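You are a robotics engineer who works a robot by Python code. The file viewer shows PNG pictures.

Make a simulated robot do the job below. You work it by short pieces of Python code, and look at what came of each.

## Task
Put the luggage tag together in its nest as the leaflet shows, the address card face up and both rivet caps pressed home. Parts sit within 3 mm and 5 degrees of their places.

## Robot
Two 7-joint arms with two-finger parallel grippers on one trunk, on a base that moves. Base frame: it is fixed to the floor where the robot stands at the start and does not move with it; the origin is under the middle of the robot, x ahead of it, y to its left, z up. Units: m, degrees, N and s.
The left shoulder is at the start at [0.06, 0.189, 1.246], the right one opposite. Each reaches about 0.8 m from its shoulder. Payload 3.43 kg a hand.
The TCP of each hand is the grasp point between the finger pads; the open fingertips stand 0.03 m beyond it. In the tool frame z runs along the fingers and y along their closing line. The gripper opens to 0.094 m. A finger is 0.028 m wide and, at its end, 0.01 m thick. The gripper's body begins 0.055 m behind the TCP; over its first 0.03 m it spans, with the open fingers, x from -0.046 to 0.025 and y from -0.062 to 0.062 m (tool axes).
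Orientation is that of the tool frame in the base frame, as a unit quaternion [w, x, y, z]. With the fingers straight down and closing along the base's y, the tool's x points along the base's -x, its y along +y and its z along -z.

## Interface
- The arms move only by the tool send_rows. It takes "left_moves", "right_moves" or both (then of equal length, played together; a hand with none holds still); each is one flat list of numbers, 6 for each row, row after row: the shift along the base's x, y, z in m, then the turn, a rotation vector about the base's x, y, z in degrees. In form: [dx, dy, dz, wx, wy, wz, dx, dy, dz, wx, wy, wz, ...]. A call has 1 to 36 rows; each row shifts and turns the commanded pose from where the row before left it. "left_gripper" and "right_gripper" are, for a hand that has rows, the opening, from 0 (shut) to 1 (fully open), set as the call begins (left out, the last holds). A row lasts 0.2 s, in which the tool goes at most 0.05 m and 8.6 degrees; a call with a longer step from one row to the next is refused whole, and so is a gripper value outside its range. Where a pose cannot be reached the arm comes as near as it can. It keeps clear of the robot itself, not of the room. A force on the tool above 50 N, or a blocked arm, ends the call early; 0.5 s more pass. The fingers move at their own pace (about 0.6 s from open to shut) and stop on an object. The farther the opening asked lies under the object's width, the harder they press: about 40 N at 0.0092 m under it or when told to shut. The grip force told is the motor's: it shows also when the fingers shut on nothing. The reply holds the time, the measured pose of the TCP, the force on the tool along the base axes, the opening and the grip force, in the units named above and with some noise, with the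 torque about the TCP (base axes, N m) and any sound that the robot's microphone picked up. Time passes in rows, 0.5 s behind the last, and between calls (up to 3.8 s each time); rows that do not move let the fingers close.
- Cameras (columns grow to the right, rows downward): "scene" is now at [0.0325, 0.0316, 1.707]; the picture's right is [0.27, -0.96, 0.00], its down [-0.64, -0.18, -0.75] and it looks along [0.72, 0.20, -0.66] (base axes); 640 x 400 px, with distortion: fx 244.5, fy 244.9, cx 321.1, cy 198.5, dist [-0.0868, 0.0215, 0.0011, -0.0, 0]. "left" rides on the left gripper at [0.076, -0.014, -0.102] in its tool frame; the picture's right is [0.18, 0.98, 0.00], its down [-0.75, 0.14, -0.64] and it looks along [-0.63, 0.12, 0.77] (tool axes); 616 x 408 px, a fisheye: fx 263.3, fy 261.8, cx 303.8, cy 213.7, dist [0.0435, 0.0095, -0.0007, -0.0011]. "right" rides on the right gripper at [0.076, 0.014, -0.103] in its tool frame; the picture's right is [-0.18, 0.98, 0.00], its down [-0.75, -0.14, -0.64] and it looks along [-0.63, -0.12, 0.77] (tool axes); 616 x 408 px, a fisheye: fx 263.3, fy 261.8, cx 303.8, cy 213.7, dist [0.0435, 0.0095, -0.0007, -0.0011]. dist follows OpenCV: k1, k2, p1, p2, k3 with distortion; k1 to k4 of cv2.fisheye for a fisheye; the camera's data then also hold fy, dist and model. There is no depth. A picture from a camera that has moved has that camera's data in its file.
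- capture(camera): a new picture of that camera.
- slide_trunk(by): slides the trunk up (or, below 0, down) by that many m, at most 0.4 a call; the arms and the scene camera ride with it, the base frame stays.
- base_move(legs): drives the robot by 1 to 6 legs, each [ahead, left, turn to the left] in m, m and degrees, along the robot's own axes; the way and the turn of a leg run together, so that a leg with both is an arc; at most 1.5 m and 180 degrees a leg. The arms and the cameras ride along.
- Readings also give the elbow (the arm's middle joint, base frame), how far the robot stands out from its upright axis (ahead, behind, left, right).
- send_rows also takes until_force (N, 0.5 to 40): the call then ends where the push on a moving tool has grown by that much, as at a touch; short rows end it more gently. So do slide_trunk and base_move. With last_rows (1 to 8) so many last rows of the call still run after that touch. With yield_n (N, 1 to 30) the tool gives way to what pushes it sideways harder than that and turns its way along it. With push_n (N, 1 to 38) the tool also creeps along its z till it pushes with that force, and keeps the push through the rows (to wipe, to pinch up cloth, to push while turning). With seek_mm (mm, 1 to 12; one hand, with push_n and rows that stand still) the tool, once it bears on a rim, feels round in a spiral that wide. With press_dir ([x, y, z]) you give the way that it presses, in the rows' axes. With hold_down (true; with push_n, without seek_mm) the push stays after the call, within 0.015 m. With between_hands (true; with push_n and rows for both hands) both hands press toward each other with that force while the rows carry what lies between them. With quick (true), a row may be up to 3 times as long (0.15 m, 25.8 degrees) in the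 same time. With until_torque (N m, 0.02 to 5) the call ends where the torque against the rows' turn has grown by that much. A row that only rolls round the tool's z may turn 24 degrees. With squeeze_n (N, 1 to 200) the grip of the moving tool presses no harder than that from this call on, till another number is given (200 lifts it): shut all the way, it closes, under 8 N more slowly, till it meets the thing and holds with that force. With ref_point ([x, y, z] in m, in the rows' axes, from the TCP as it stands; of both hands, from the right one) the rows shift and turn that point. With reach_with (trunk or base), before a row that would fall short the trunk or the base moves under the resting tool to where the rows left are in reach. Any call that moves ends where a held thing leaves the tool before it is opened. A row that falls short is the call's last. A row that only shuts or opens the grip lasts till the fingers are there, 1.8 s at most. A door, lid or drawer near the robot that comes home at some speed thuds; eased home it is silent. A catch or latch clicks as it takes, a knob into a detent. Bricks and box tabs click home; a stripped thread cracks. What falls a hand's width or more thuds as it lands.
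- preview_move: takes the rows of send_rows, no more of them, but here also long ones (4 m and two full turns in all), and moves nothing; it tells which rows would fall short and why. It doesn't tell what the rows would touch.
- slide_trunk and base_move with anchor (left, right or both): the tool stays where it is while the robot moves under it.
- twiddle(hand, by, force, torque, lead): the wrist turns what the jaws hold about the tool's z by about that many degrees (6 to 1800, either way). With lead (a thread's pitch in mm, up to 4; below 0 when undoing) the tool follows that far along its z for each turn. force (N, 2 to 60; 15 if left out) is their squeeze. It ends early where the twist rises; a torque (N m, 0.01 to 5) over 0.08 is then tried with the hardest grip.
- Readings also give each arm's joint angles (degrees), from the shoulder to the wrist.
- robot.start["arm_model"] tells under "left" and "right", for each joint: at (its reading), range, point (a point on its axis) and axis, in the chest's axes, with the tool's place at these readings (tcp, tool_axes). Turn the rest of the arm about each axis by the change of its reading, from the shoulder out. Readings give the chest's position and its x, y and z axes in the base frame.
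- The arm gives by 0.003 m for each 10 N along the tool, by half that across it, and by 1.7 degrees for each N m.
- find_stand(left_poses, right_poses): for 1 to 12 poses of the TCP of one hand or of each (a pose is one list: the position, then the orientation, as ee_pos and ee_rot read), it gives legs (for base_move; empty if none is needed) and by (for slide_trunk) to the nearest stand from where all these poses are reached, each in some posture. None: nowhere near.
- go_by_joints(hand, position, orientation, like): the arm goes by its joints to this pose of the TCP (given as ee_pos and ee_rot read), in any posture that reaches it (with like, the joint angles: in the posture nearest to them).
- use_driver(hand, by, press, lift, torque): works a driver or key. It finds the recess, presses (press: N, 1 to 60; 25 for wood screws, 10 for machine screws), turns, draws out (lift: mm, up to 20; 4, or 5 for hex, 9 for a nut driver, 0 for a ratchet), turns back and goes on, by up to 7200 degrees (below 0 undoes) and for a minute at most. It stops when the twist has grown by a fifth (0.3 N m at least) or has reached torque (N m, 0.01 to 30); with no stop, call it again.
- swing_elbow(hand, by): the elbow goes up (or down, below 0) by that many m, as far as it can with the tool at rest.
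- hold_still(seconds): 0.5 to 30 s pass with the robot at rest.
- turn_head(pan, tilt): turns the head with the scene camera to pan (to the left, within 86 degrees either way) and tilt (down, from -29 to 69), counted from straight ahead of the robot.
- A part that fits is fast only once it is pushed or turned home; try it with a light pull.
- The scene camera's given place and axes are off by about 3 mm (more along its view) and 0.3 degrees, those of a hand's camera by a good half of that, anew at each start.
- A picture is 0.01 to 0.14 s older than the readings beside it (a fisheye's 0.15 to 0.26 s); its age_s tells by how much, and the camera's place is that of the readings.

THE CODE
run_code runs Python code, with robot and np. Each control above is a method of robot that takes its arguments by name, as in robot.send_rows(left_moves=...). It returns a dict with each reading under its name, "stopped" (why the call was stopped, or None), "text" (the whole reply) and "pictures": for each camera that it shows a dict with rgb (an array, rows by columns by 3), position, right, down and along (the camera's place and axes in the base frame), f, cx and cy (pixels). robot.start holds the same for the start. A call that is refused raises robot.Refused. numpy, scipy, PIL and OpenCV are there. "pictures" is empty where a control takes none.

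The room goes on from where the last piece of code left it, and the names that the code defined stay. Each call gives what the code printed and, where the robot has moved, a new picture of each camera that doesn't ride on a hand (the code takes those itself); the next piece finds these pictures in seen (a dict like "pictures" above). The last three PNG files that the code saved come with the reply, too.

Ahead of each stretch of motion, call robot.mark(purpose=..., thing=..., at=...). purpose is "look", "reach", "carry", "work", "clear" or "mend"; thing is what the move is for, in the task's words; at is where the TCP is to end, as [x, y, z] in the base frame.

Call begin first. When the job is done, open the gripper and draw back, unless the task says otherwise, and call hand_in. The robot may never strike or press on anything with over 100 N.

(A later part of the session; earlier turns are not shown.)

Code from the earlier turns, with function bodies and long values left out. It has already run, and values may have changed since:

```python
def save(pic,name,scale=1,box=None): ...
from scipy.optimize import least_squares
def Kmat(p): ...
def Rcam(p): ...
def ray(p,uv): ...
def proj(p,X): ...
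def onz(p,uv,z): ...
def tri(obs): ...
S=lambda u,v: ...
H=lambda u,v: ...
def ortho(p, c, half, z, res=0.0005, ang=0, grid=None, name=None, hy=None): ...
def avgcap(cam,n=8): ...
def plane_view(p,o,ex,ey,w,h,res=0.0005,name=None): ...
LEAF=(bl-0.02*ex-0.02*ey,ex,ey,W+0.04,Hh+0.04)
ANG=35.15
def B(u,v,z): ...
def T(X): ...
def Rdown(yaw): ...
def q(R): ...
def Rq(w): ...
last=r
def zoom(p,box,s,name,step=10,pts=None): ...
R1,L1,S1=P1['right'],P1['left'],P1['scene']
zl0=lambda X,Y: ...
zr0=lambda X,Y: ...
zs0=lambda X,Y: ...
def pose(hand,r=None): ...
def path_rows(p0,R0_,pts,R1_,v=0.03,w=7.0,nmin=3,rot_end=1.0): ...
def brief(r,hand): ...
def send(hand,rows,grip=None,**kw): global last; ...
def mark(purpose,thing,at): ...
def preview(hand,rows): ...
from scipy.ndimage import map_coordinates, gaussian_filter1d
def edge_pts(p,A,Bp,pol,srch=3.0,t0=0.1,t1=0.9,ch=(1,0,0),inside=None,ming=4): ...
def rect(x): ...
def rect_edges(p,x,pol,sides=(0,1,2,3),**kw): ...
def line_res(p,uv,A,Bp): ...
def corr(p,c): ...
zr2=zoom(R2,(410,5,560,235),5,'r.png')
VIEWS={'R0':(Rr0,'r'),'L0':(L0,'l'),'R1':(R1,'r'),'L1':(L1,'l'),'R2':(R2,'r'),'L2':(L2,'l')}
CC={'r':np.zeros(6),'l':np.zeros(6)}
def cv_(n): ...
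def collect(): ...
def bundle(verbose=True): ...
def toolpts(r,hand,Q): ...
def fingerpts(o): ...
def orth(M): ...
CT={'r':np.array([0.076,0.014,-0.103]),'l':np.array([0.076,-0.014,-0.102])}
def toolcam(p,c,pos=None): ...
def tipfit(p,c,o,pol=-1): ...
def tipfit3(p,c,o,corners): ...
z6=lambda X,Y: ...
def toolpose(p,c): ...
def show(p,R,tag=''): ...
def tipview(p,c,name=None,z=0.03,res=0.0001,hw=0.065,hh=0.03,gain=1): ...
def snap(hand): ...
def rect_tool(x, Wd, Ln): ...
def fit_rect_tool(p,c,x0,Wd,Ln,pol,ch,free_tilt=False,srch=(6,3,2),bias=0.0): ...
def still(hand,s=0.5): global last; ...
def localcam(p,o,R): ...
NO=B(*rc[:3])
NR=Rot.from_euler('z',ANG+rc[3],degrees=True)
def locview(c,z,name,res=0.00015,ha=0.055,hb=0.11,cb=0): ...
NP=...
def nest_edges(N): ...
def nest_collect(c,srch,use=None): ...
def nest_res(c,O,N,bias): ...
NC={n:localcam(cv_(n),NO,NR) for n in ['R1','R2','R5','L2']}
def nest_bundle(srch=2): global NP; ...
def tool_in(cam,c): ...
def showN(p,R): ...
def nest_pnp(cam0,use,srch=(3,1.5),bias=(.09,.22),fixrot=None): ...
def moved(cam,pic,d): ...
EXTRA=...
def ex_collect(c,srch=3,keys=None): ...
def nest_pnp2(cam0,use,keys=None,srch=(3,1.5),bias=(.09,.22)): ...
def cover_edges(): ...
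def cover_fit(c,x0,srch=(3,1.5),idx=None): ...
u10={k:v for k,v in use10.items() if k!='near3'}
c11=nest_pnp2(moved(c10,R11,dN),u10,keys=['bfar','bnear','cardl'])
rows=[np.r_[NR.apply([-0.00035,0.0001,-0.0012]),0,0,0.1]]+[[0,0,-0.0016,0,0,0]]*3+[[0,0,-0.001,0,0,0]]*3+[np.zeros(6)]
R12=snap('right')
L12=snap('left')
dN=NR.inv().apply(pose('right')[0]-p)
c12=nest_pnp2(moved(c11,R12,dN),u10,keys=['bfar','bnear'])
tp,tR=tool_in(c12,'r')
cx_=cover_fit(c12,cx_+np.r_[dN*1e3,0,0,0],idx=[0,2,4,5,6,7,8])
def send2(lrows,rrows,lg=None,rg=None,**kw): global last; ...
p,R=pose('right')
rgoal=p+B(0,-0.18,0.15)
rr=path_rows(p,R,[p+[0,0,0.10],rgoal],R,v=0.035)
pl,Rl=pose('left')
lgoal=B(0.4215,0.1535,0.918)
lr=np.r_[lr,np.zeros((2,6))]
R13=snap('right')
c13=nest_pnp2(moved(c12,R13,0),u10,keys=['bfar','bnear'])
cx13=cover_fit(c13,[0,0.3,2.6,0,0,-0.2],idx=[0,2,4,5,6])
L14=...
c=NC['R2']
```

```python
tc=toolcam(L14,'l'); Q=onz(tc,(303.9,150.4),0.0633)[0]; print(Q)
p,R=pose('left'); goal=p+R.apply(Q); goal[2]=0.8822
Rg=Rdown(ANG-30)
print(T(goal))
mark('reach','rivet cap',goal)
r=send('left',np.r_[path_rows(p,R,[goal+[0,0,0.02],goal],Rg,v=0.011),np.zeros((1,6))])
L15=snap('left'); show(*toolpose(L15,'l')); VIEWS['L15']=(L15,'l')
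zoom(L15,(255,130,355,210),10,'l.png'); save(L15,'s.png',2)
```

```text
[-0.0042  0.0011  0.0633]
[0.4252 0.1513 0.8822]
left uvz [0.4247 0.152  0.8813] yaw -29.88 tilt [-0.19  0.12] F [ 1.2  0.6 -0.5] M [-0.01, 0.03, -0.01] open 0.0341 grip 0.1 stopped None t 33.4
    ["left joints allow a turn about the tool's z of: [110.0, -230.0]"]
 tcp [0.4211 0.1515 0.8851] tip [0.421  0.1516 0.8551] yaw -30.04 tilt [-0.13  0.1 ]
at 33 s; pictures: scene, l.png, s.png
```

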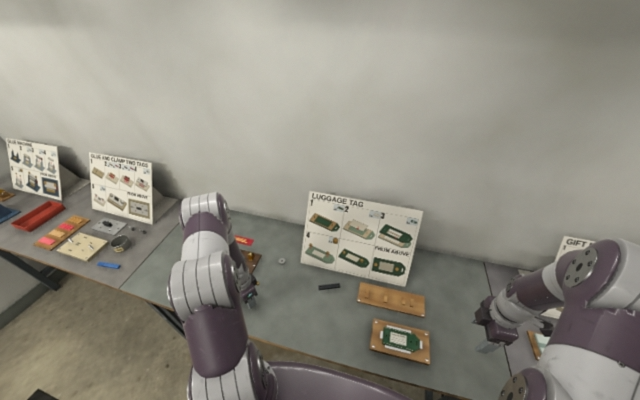

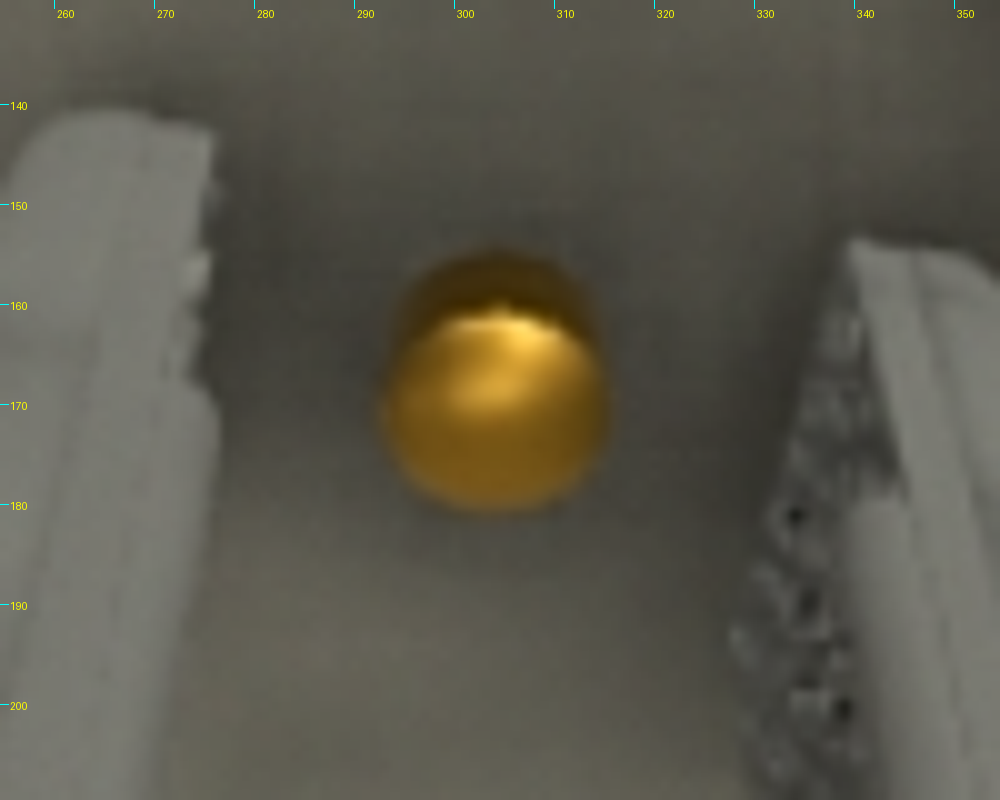

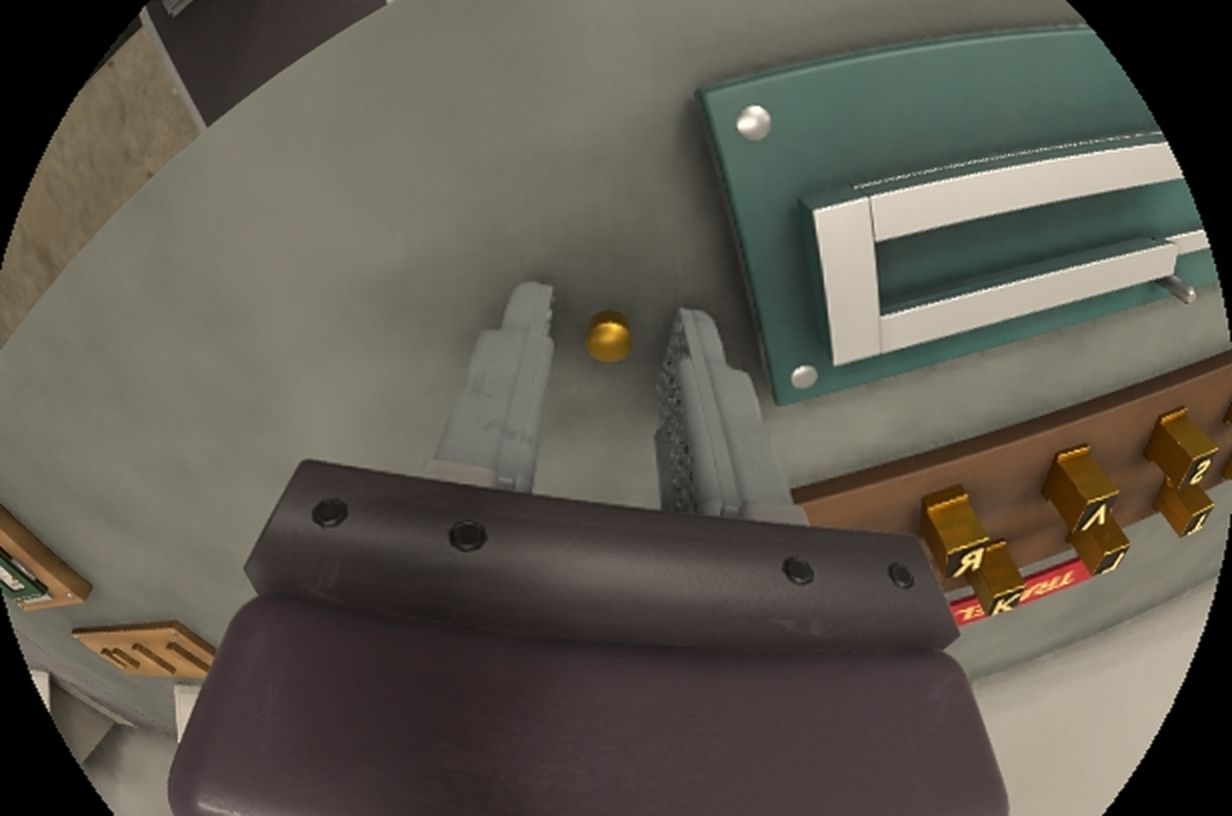

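```python
def cap_outline(c,x,Rr,h,up=-1):
    """points on the outline: far half of the top rim, near half of the bottom rim (x: top centre)"""
    d=c['position'][:2]-x[:2]; a0=np.arctan2(d[1],d[0]); out=[]
    for a in np.radians(np.arange(-180,180,7.5)):
        near=abs(a)<np.pi/2
        e=np.array([np.cos(a0+a),np.sin(a0+a),0]); out.append((np.array(x)+Rr*e+np.array([0,0,-up*h if near else 0]),e,near,np.degrees(a)))
    return out
def cap_edges(c,x,Rr,h,up=-1,srch=2.0,skip=None):
    rgb=c['rgb'].astype(float); E=[]
    for X,e,near,a in cap_outline(c,x,Rr,h,up):
        if skip and skip(a): E.append(None); continue
        tg=np.cross([0,0,1],e); u0,u1,u2=proj(c,[X,X+tg*1e-4,X+e*1e-4]); t=(u1-u0)/np.linalg.norm(u1-u0); n=np.array([-t[1],t[0]]); n*=np.sign(n@(u2-u0))
        s=np.arange(-srch-2,srch+2.01,.1); Q=u0+s[:,None]*n
        g=gaussian_filter1d(map_coordinates(rgb[...,2],[Q[:,1],Q[:,0]],order=1),6,order=1)*10
        i=np.argmax(np.where(abs(s)<=srch,g,-9)); E.append((Q[i],n) if g[i]>3 and abs(s[i])<srch-.1 else None)
    return E
def cap_fit(c,x,Rr,h,up=-1,fix='z',skip=None):
    y=np.r_[x,Rr,h]
    free={'z':[0,1,3,4],'R':[0,1,2,4],'Rh':[0,1,2],'zRh':[0,1]}[fix]
    for it in range(3):
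        E=cap_edges(c,y[:3],y[3],y[4],up,skip=skip)
        def f(w):
            yy=y.copy(); yy[free]=w; U=proj(c,[o[0] for o in cap_outline(c,yy[:3],yy[3],yy[4],up)])
            return np.array([(u-e[0])@e[1] for u,e in zip(U,E) if e is not None])
        s=least_squares(f,y[free],x_scale=1e-3,loss='soft_l1',f_scale=.2); y[free]=s.x
    print('cap top centre, R, h (mm)',(y*1e3).round(2),'rms %.2f n %d'%(s.fun.std(),len(s.fun))); return y
for pic,z,uv in [(L14,0.0633,(303.9,150.4)),(L15,0.027,(304.2,170.6))]:
    tc=toolcam(pic,'l'); y=cap_fit(tc,onz(tc,uv,z)[0],0.0064,0.007)
for nm,o in {'scr1':[('L14',H(723,120)),('L15',H(753.5,123))],'scr2':[('L14',H(772,331)),('L15',H(804,376.5))],'cap':[('L14',(303.9,150.4)),('L15',(304.2,170.6))]}.items():
    X,res=tri([(cv_(n),uv) for n,uv in o]); print(nm,T(X),res)
```

```text
cap top centre, R, h (mm) [-4.35  0.87 63.3   6.39  7.4 ] rms 0.39 n 48
cap top centre, R, h (mm) [ 1.    0.41 27.    6.1   7.49] rms 0.38 n 47
scr1 [0.3731 0.2026 0.8654] [array([-0. , -0.4]), array([0. , 0.5])]
scr2 [0.4524 0.2046 0.8563] [array([ 0.6, -0.5]), array([-0.7,  0.6])]
cap [0.4305 0.1485 0.8397] [array([ 0.4, -0. ]), array([-0.5,  0. ])]
at 33 s; pictures: none, as the robot has not moved
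```

```python
def hgt(pic,uvs):
    c=corr(pic,CC['l']); Q=onz(c,uvs,c['position'][2]-1); return np.linalg.norm(Q[0]-Q[1])
k14=hgt(L14,[H(723,120),H(772,331)]); k15=hgt(L15,[H(753.5,123),H(804,376.5)]); k1=hgt(L1,[H(971,150),H(936,232)])
print(0.0731/k14,0.0731/k15,0.0731/k1,[corr(x,CC['l'])['position'][2] for x in (L14,L15,L1)])
still('left')
L15b=snap('left'); tc=toolcam(L15b,'l'); y=cap_fit(tc,onz(tc,(304.2,170.6),.027)[0],0.0064,0.007)
zoom(L15b,(280,145,330,195),16,'l.png',pts=proj(tc,[o[0] for o in cap_outline(tc,y[:3],y[3],y[4])]))
zoom(L15b,(340,35,440,210),6,'r.png')
```

```text
0.15530055828879902 0.12245474491279307 0.3815718400242048 [np.float64(1.021484669699928), np.float64(0.9860873337048509), np.float64(1.2506867170772489)]
left uvz [0.4247 0.1521 0.8816] yaw -29.88 tilt [-0.04  0.16] F [-0.5 -0.6 -0.3] M [0.01, -0.02, 0.0] open 0.0341 grip 0.0 stopped None t 33.9
cap top centre, R, h (mm) [-0.28  0.73 27.    6.35  6.98] rms 0.45 n 48
at 34 s; pictures: scene, l.png, r.png
```

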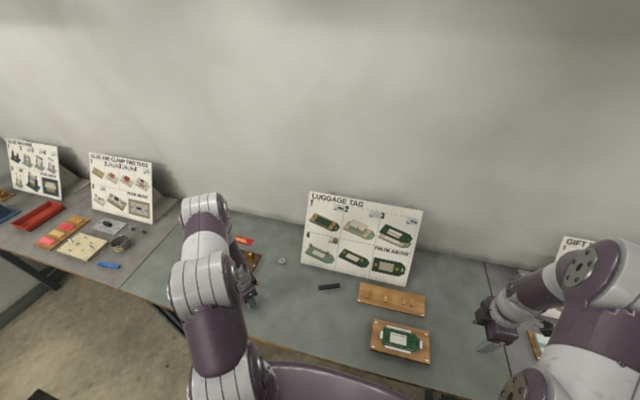

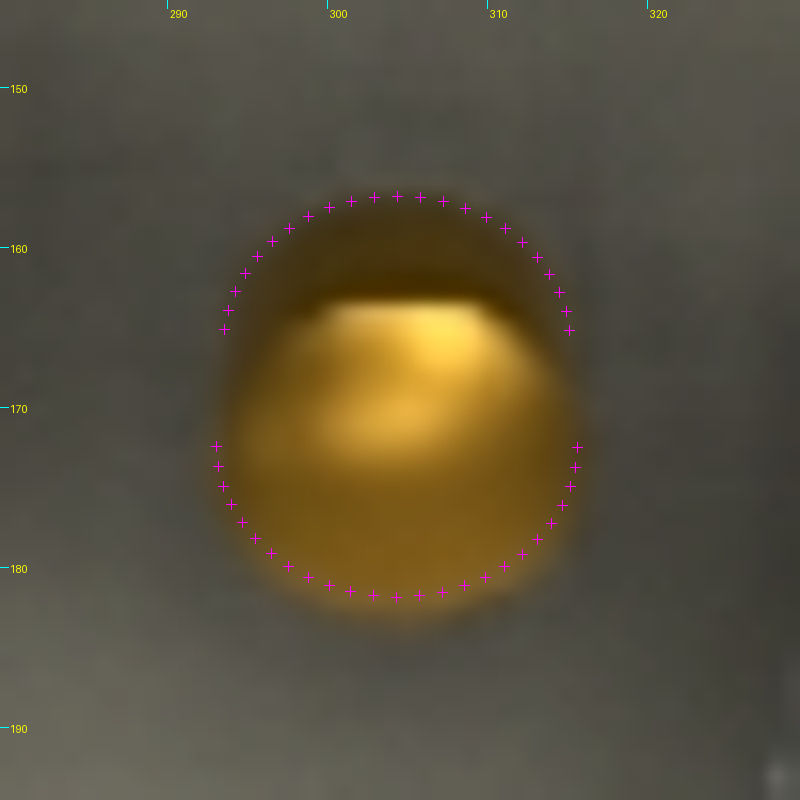

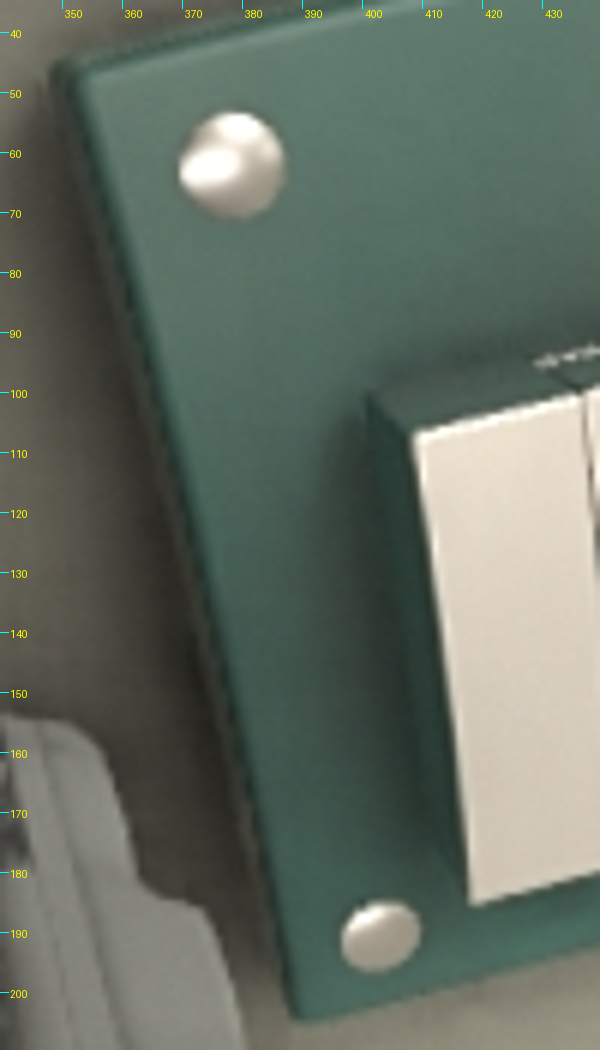

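```python
zz=lambda X,Y:((X+.5)/6-.5+340,(Y+.5)/6-.5+35)
hh=0.0731/hgt(L15b,[zz(233,165),zz(381,936)]); print(hh,'table at tool z',hh+0.016+CT['l'][2])
p,R=pose('left'); d=R.apply([0,0.0006,0])
mark('reach','rivet cap',p+d)
r=send('left',[np.r_[d,0,0,0]]+[np.zeros(6)]*3,grip=0.0)
L16=snap('left'); tc=toolcam(L16,'l')
zoom(L16,(275,140,335,200),14,'l.png',pts=proj(tc,[o[0] for o in cap_outline(tc,np.array([-0.0003,0,0.027]),0.00635,0.007)]))
tipview(L16,'l','r.png',z=0.027,res=0.00005,hw=0.02,hh=0.02)
```

```text
0.1198197754128971 table at tool z 0.0350594910977198
left uvz [0.4247 0.1521 0.8817] yaw -29.88 tilt [-0.19  0.12] F [-0.  -0.4  0. ] M [0.0, -0.02, -0.01] open 0.0119 grip 40.1 stopped None t 35.1
    ["left joints allow a turn about the tool's z of: [110.0, -230.0]"]
at 35 s; pictures: scene, l.png, r.png
```

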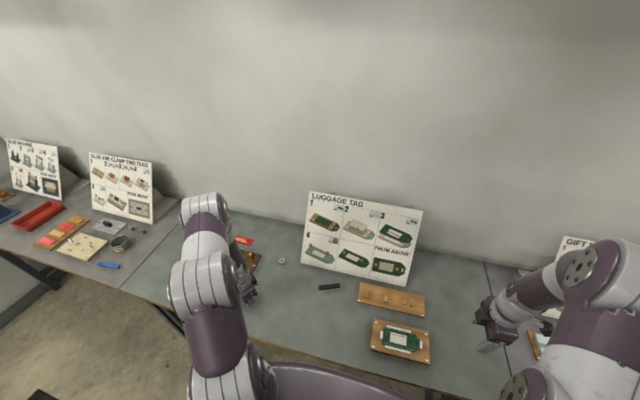

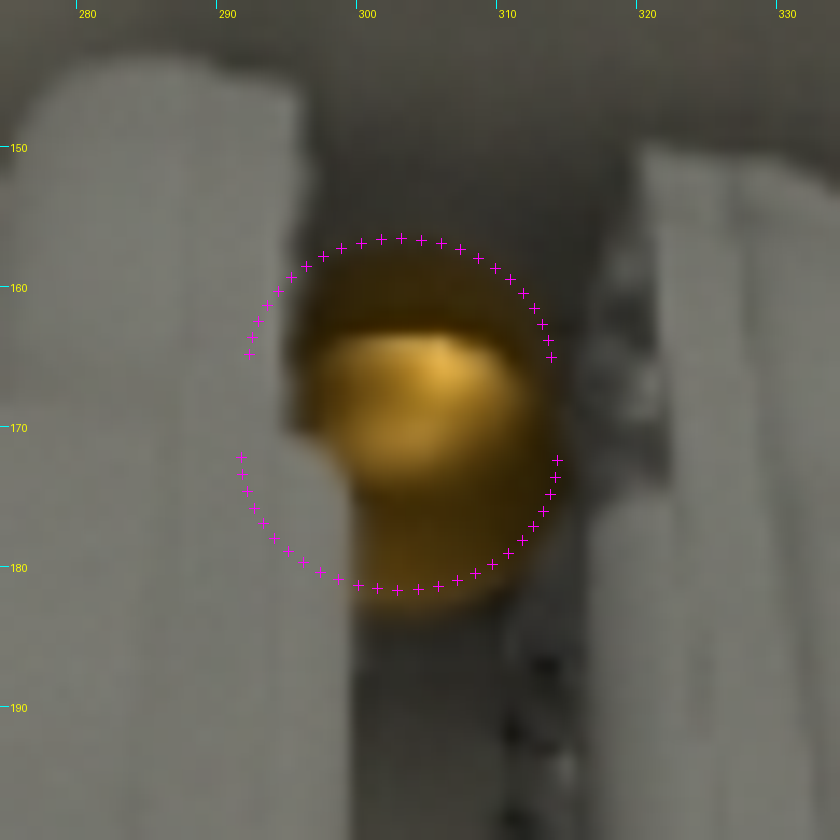

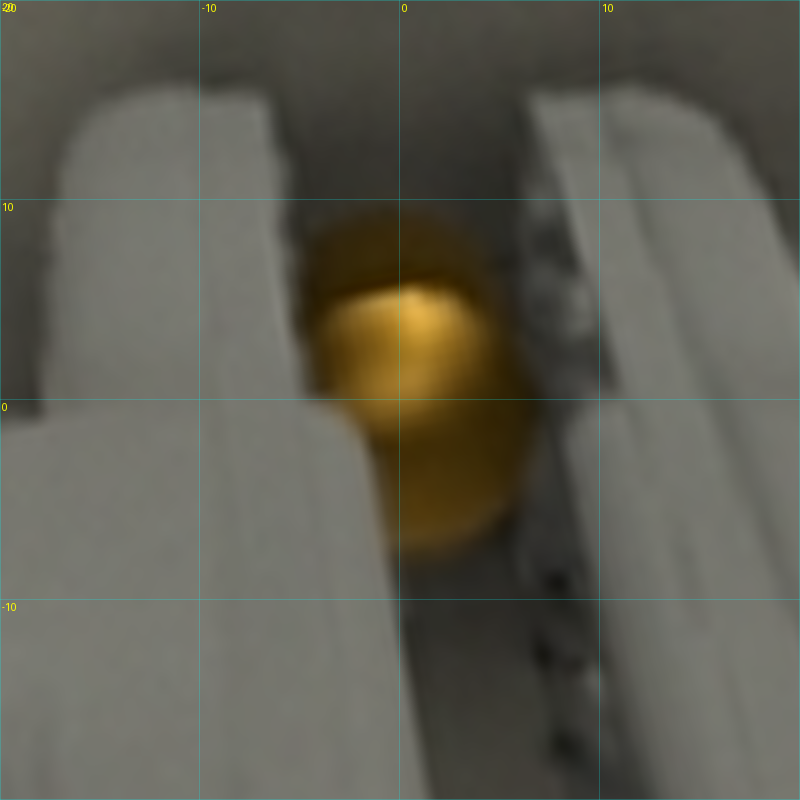

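```python
p,R=pose('left'); goal=B(0.4303,-0.4165,0.9160)
rows=path_rows(p,R,[p+[0,0,0.09],goal+[0,0,0.07],goal],Rdown(ANG-90+0.38),v=0.046)
rows=np.r_[rows,np.zeros((3,6))]; print(len(rows)); 
pv=robot.preview_move(left_moves=[float(x) for x in rows.ravel()])['text']; print(pv)
if 'every row' in pv:
    mark('carry','rivet cap',goal)
    r=send('left',rows); print(r['left_joint angles']); brief(r,'right')
    L17=snap('left'); R17=snap('right'); show(*toolpose(L17,'l'))
    save(L17,'l.png',2); zoom(R17,(260,120,390,260),7,'r.png')
    c17=localcam(corr(L17,CC['l']),NO,NR); locview(c17,0,'s.png')
```

```text
21
every row is in reach
left uvz [ 0.4309 -0.4167  0.9155] yaw -89.66 tilt [0.2  0.11] F [-0.2  0.1 -0.3] M [0.01, 0.01, 0.03] open 0.0119 grip 39.8 stopped None t 40.2
    ["left joints allow a turn about the tool's z of: [130.0, -210.0]"]
[-52.1, 58.0, 17.2, 73.1, -0.3, 31.6, -36.9]
right uvz [ 0.4326 -0.5605  1.0501] yaw 90.34 tilt [0.05 0.15] F [-0.4 -0.2  0.3] M [0.01, -0.01, 0.01] open 0.0635 grip 0.1 stopped None t 40.2
    ["left joints allow a turn about the tool's z of: [130.0, -210.0]"]
 tcp [ 0.4293 -0.4146  0.9198] tip [ 0.4293 -0.4146  0.8898] yaw -89.67 tilt [0.11 0.04]
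at 40 s; pictures: scene, l.png, r.png, s.png
```

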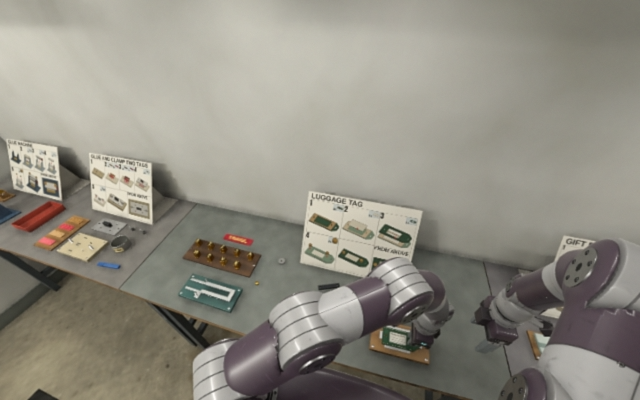

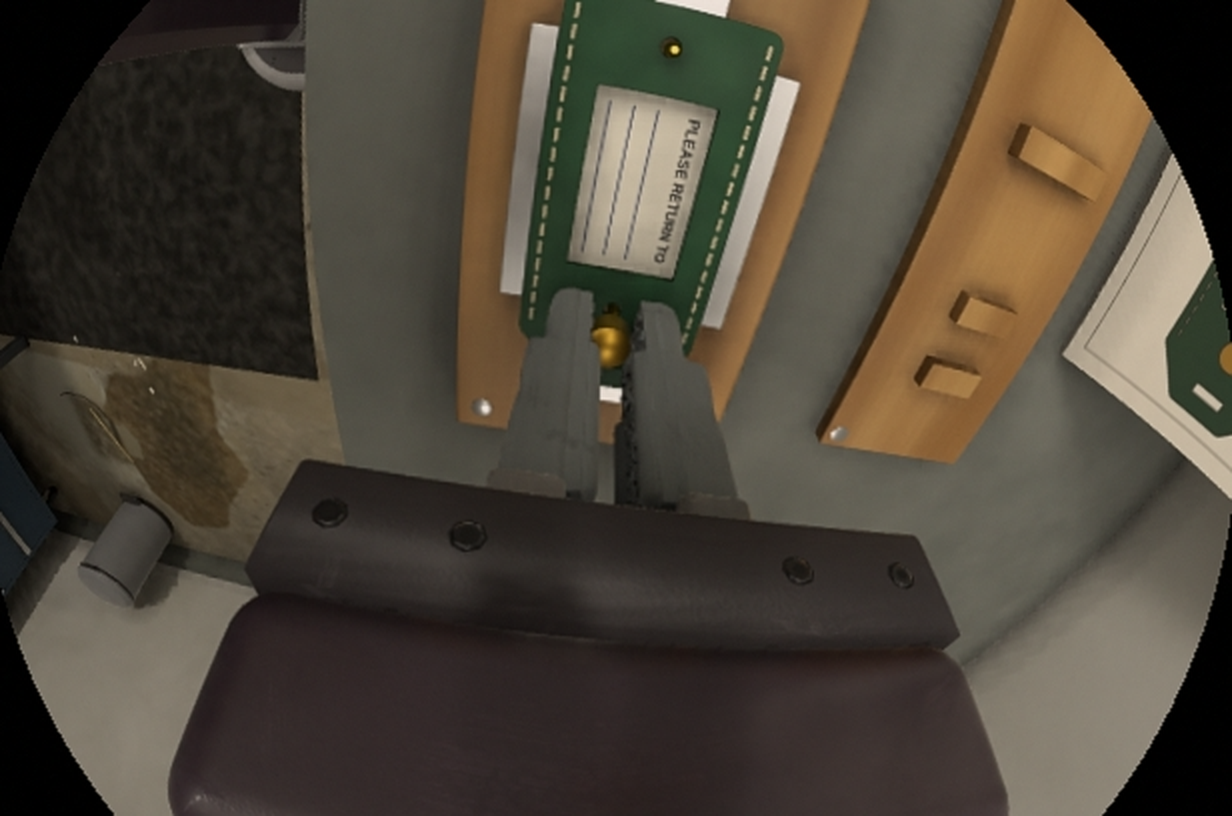

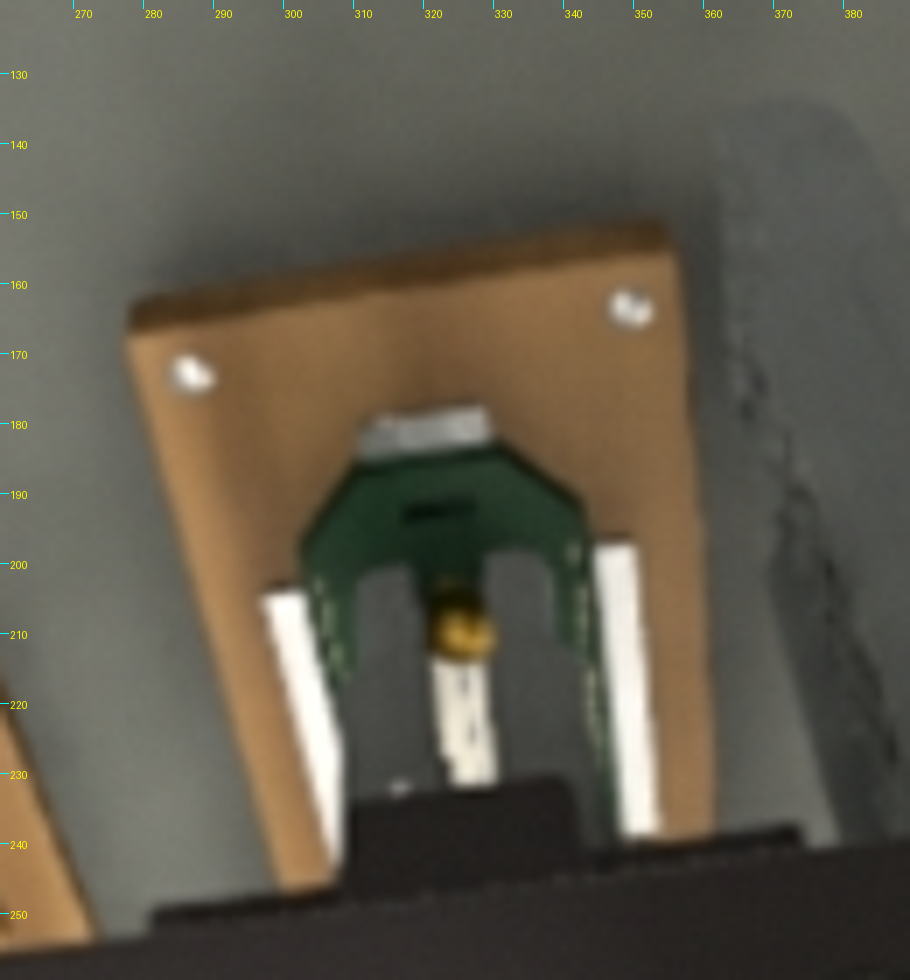

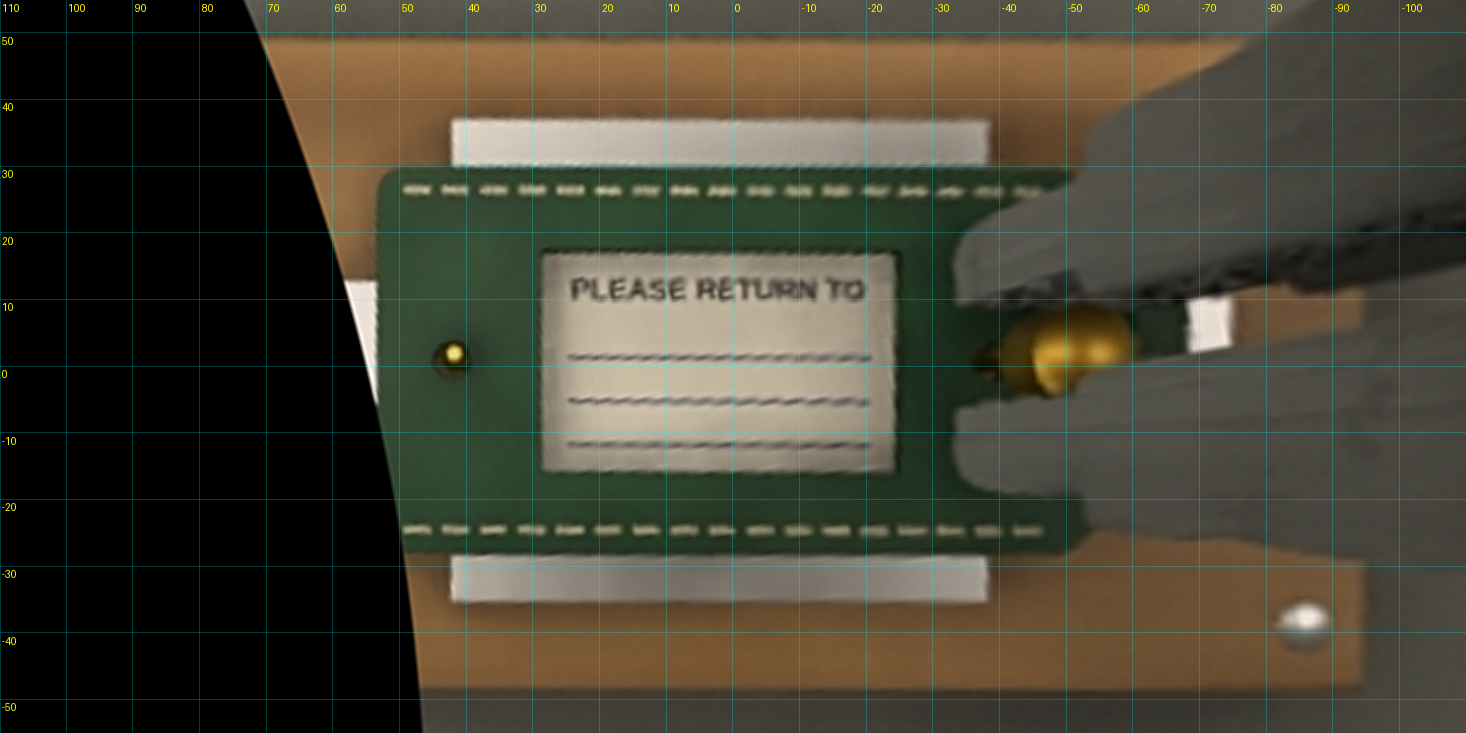

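```python
useC={'near0':None,'near1':None,'near3':None,'far1':None,'far2':None,'far3':None}
EXTRA['bfar2']=([49.35,40,-4.5],[49.35,-60,-4.5],1,(1,0,-1)); EXTRA['bnear2']=([-49.55,35,-4.5],[-49.55,-60,-4.5],1,(1,0,-1))
c17=localcam(corr(L17,CC['l']),NO,NR); c17['position']=c17['position']+[-0.0008,-0.002,0]
c17=nest_pnp2(c17,useC,keys=['bfar2','bnear2'],bias=(.09,.17))
tp,tR=tool_in(c17,'l'); showN(tp,tR)
CAP=np.array([-0.0009,0.0002,0.0345])
print('cap bottom',(tp+tR.apply(CAP))*1e3)
def reg_right(pic,c0=None):
    c=localcam(corr(pic,CC['r']),NO,NR) if c0 is None else moved(c0,pic,0)
    for sr in (3,1.5):
        O=nest_collect(c,sr,{'near0':None,'near1':None,'near2':None,'near3':None,'far1':None,'far2':(.05,.6),'right1':None,'right0':None,'right2':None}); X=ex_collect(c,sr,['bfar','bnear'])
        def f(y):
            cc=corr(c,y)
            return np.concatenate([nest_res(cc,O,NP,(.1,.18)),y/np.array([.15,.15,.15,2,2,2])]+[line_res(cc,uv,np.array(EXTRA[k][0])*1e-3,np.array(EXTRA[k][1])*1e-3)/(0.2*np.sqrt(max(1,len(uv)/6))) for k,uv in X.items()])
        s=least_squares(f,np.zeros(6),loss='soft_l1'); c=corr(c,s.x)
    print('right reg',s.cost,s.x); return c
cr=reg_right(R17)
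def rim(c,ctr,Rr=0.0065): return proj(c,[np.array(ctr)+Rr*np.array([np.cos(a),np.sin(a),0]) for a in np.radians(np.arange(0,360,30))])
cb=tp+tR.apply(CAP); ct=cb+[0,0,0.0075]
zoom(cr,(308,192,342,224),26,'r.png',pts=np.r_[rim(cr,cb),rim(cr,ct)],step=5)
zoom(c17,(280,140,330,195),16,'l.png',pts=np.r_[rim(c17,cb),rim(c17,ct),rim(c17,[0,-0.039,0.003],0.0018)],step=5)
zoom(c17,(320,10,352,40),24,'s.png',pts=np.r_[rim(c17,[0,0.039,0.0075],0.0018)],step=5)
```

```text
pnp cost 18.8 n 500 ['far1', 'far2', 'far3', 'near0', 'near1', 'near3']
in nest: tip mm [ -1.75 -40.27  18.09] yaw -89.92 tilt [0.39 0.15]
cap bottom [ -1.5217 -41.1603  13.5848]
right reg 27.076691505763165 [-0.0785  0.0154  0.0348 -0.0655 -0.2431 -0.2515]
at 40 s; pictures: r.png, l.png, s.png
```

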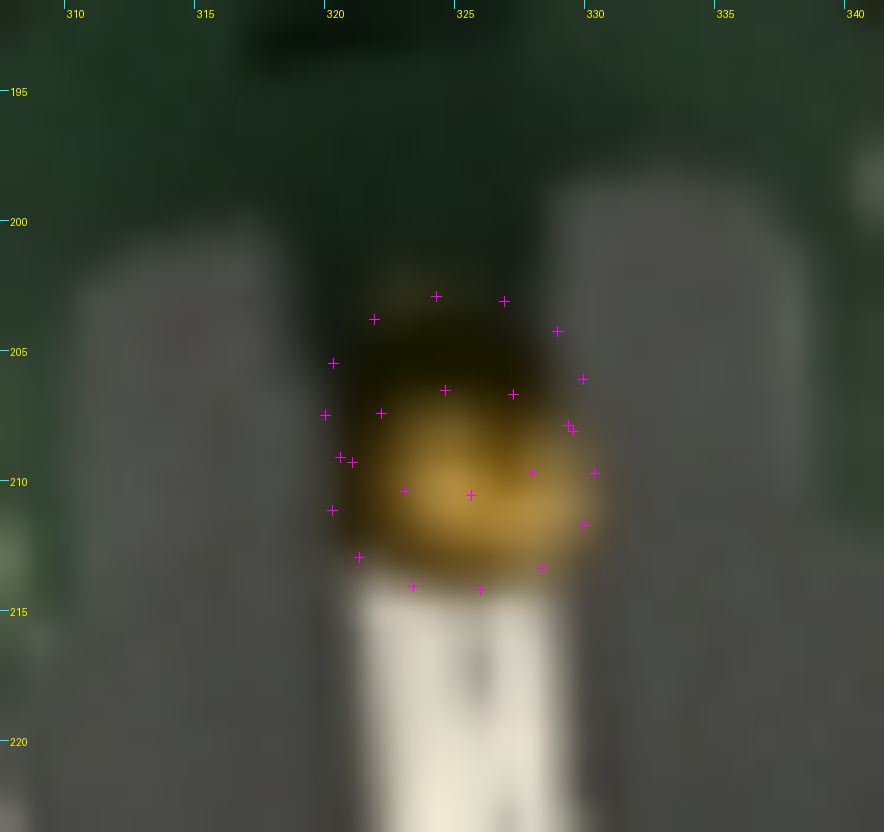

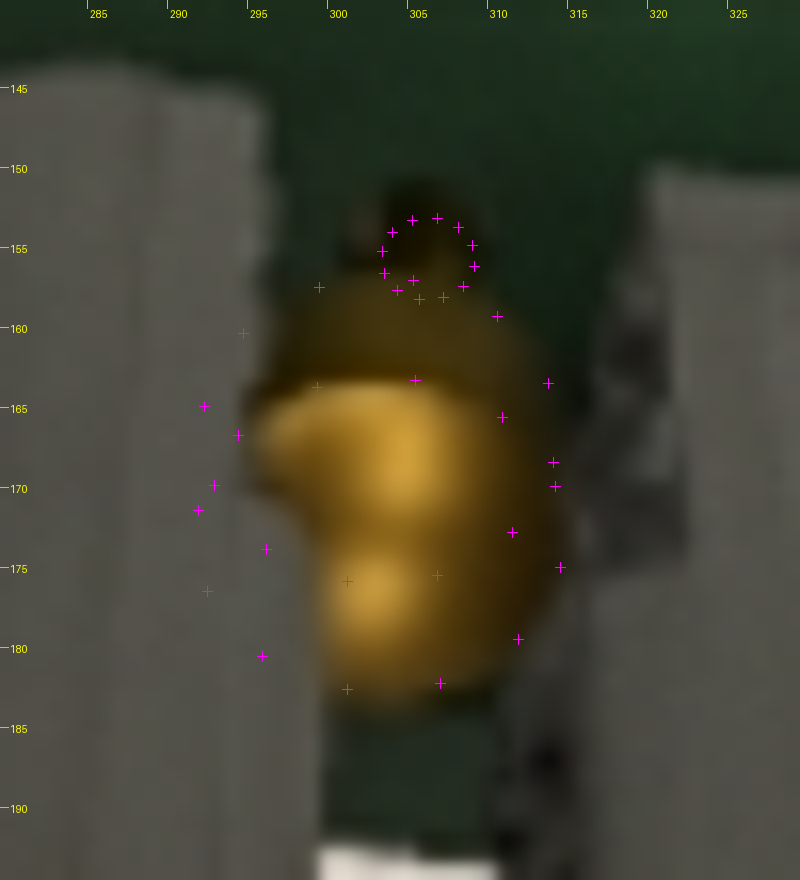

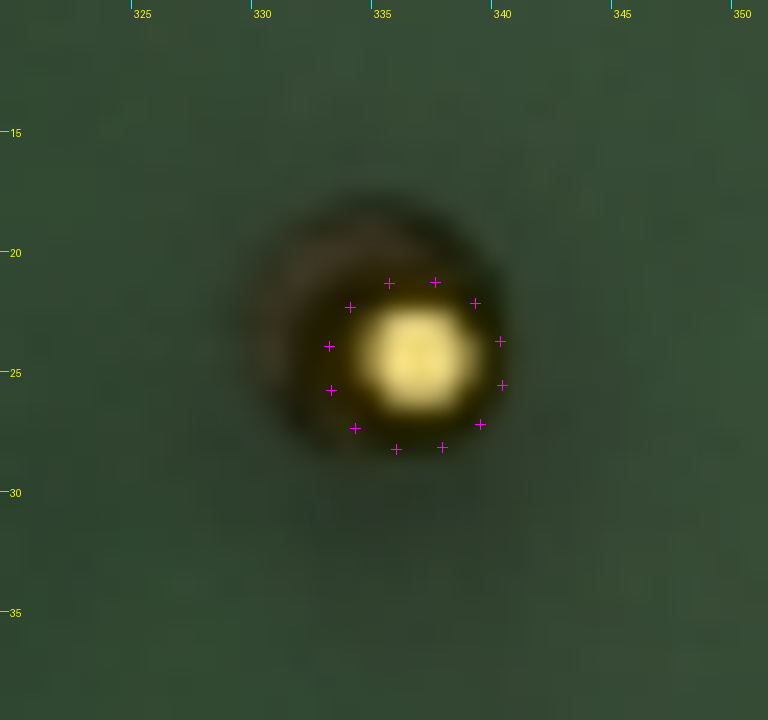

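```python
dN=np.array([0.0015,0.00215,-0.0042])
p,R=pose('left'); goal=p+NR.apply(dN)
mark('carry','rivet cap',goal)
r=send('left',np.r_[path_rows(p,R,[goal+[0,0,0.002],goal],R,v=0.006,nmin=2),np.zeros((3,6))])
def measure_left(c0,dN,use=None,keys=['bfar2','bnear2']):
    pic=snap('left'); c=nest_pnp2(moved(c0,pic,dN),use or useC,keys=keys,bias=(.09,.17))
    tp,tR=tool_in(c,'l'); showN(tp,tR); cb=tp+tR.apply(CAP); print('cap bottom',(cb*1e3).round(2)); return c,cb
c18,cb=measure_left(c17,dN)
cr=reg_right(snap('right'))
zoom(cr,(308,192,342,224),26,'r.png',pts=np.r_[rim(cr,cb),rim(cr,cb+[0,0,.0075])],step=5)
```

```text
left uvz [ 0.4312 -0.4141  0.9116] yaw -89.66 tilt [0.2  0.11] F [-0.4  0.3  0.1] M [-0.02, -0.02, 0.05] open 0.0119 grip 39.9 stopped None t 41.2
    ["left joints allow a turn about the tool's z of: [130.0, -210.0]"]
pnp cost 15.1 n 505 ['far1', 'far2', 'far3', 'near0', 'near1', 'near3']
in nest: tip mm [ -0.41 -36.83  14.04] yaw -89.93 tilt [0.38 0.04]
cap bottom [ -0.18 -37.73   9.54]
right reg 31.572860636611054 [ 0.0204 -0.2021  0.0351  1.373   0.3085 -0.3594]
at 41 s; pictures: scene, r.png
```

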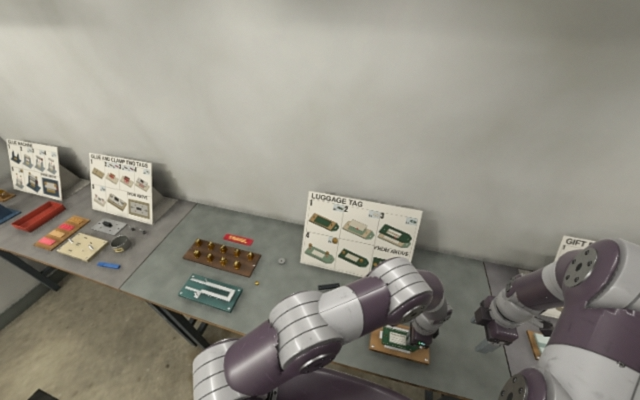

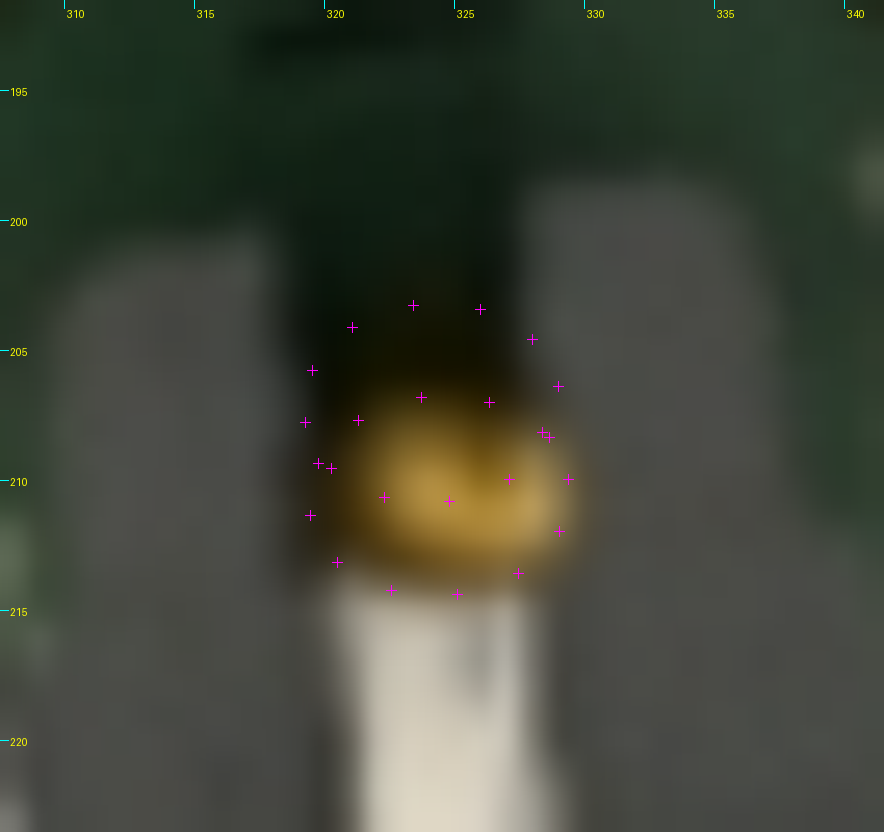

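```python
p,R=pose('left')
rows=[np.r_[NR.apply([0.00015,-0.00115,-0.0006]),0,0,0]]+[[0,0,-0.0008,0,0,0]]*8
mark('carry','rivet cap',p+np.array(rows)[:,:3].sum(0))
r=send('left',rows,until_force=5)
still('left')
dN=NR.inv().apply(pose('left')[0]-p); print(dN)
c19,cb=measure_left(c18,dN)
zoom(c19,(280,140,330,195),16,'l.png',pts=np.r_[rim(c19,cb),rim(c19,cb+[0,0,.0075])],step=5)
```

```text
left uvz [ 0.4331 -0.4146  0.9073] yaw -89.66 tilt [0.2  0.11] F [0.1 0.5 0.6] M [-0.01, -0.05, 0.02] open 0.0119 grip 40.0 stopped stopped in row 9 (left hand): the force on the tool changed by as much as was asked; the commanded pose now lies on the row's line, as far along as the tool got t 43.9
    ["left joints allow a turn about the tool's z of: [130.0, -210.0]", "stopped in row 9 (left hand): the force on the tool changed by as much as was asked; the commanded pose now lies on the row's line, as far along as the tool got"]
left uvz [ 0.4331 -0.4146  0.9073] yaw -89.66 tilt [0.2  0.11] F [0.2 0.3 1.2] M [0.06, 0.01, -0.02] open 0.0119 grip 40.1 stopped None t 44.4
[ 0.0018 -0.0006 -0.0043]
pnp cost 16.8 n 521 ['far1', 'far2', 'far3', 'near0', 'near1', 'near3']
in nest: tip mm [ -0.47 -38.06   8.8 ] yaw -89.97 tilt [0.35 0.1 ]
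cap bottom [ -0.25 -38.95   4.3 ]
at 44 s; pictures: scene, l.png
```

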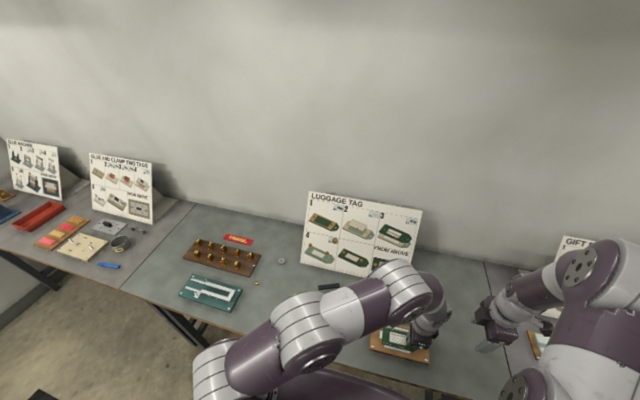

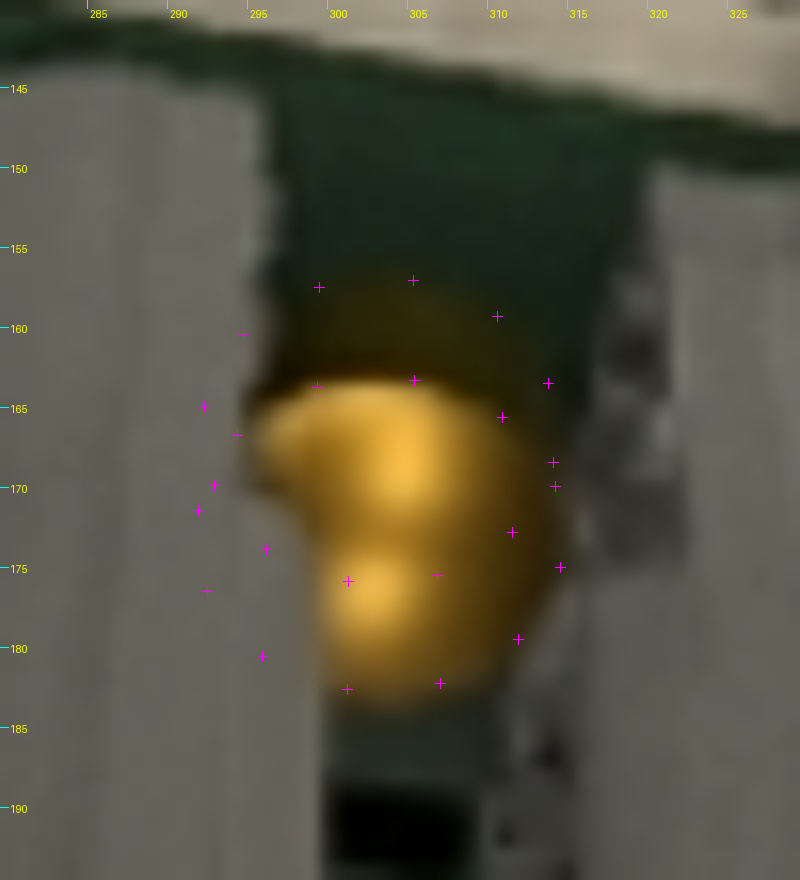

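```python
p,R=pose('left')
mark('work','rivet cap',p+[0,0,-0.0018])
r=send('left',[[0,0,-0.0015,0,0,0]]*9,until_force=30)
still('left')
dN=NR.inv().apply(pose('left')[0]-p); print(dN)
c20,cb=measure_left(c19,np.array([0,0,dN[2]]))
zoom(c20,(280,140,330,195),16,'l.png',pts=np.r_[rim(c20,cb),rim(c20,cb+[0,0,.0075])],step=5)
```

```text
left uvz [ 0.4326 -0.4171  0.9032] yaw -89.66 tilt [0.26 0.  ] F [-1.3  3.7 25.1] M [0.06, 0.11, 0.0] open 0.0122 grip 40.1 stopped None t 46.4
    ["left joints allow a turn about the tool's z of: [130.0, -210.0]", 'heard: snap']
left uvz [ 0.4326 -0.4171  0.9031] yaw -89.66 tilt [0.26 0.  ] F [ 0.3  3.3 25.3] M [0.05, 0.1, 0.02] open 0.0123 grip 40.1 stopped None t 46.9
[-0.0005 -0.0025 -0.0042]
pnp cost 15.0 n 532 ['far1', 'far2', 'far3', 'near0', 'near1', 'near3']
in nest: tip mm [ -0.15 -39.08   5.79] yaw -89.88 tilt [0.73 0.04]
cap bottom [  0.11 -39.98   1.29]
at 47 s; pictures: scene, l.png
```

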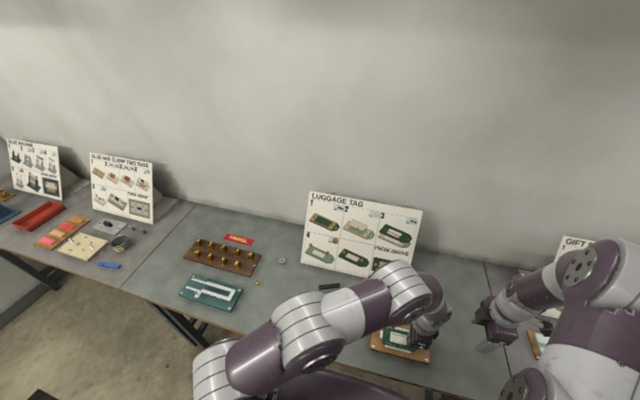

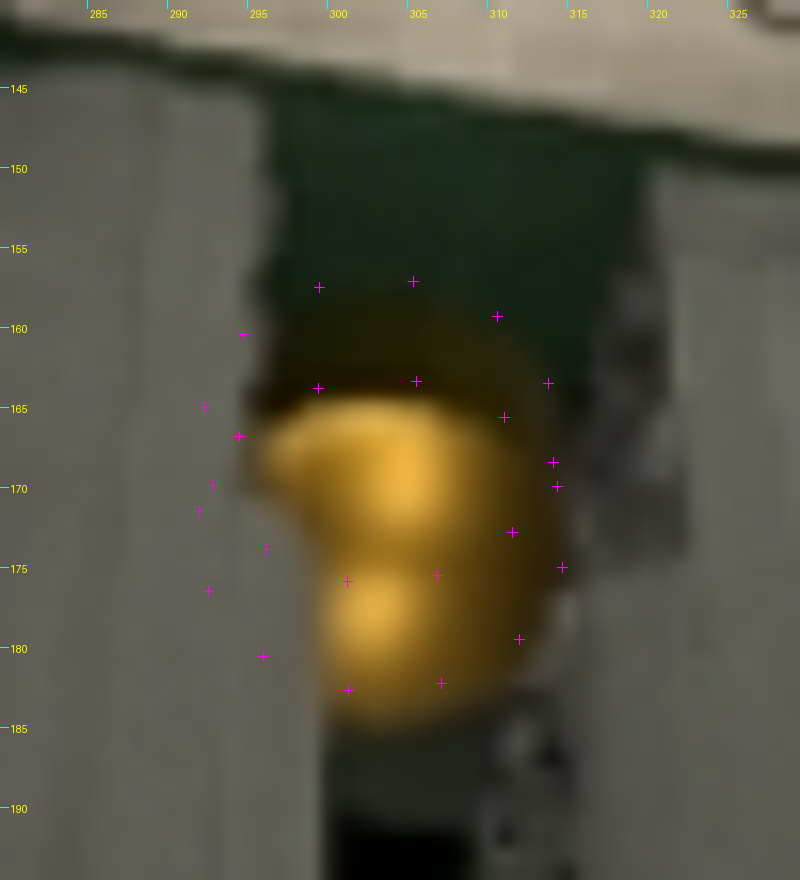

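```python
p,R=pose('left')
mark('work','rivet cap',p+[0,0,0.0028])
r=send('left',[[0,0,z,0,0,0] for z in (0.003,0.004,0.003,0.0013,0.0009,0,0,0)])
c21,cb=measure_left(c20,np.array([0,0.0005,0.0015]))
for c in (c19,c20,c21): cover_fit(c,[-0.4,0.5,3,0,0,0.1],idx=[0,1,2,7,8])
zoom(c21,(280,140,330,195),16,'l.png',pts=np.r_[rim(c21,cb),rim(c21,cb+[0,0,.0075])],step=5)
locview(c20,0.0028,'r.png'); locview(c21,0.0028,'s.png')
```

```text
left uvz [ 0.4327 -0.4153  0.9042] yaw -89.56 tilt [0.1  0.05] F [-0.7  0.5 -0.3] M [-0.01, 0.0, 0.0] open 0.0123 grip 40.0 stopped None t 48.6
    ["left joints allow a turn about the tool's z of: [130.0, -210.0]"]
pnp cost 19.9 n 523 ['far1', 'far2', 'far3', 'near0', 'near1', 'near3']
in nest: tip mm [ -0.03 -38.11   7.61] yaw -89.93 tilt [0.45 0.16]
cap bottom [  0.21 -39.     3.11]
cover [-0.24  1.79  0.67 -6.19  1.17 -0.36] [0.16, 0.19, 0.02, -0.3, -0.17]
holes [[-0.04, 40.56, -3.54], [-0.45, -36.98, 4.88]]
cover [-0.08  1.3   0.73 -6.56  1.3  -0.58] [0.17, 0.17, 0.03, -0.42, -0.12]
holes [[0.26, 40.04, -3.73], [-0.43, -37.45, 5.18]]
cover [ 0.12  2.2   2.42 -6.34  1.16 -0.61] [0.19, 0.16, 0.02, -0.44, -0.15]
holes [[0.5, 40.96, -1.89], [-0.25, -36.56, 6.73]]
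at 49 s; pictures: scene, l.png, r.png, s.png
```

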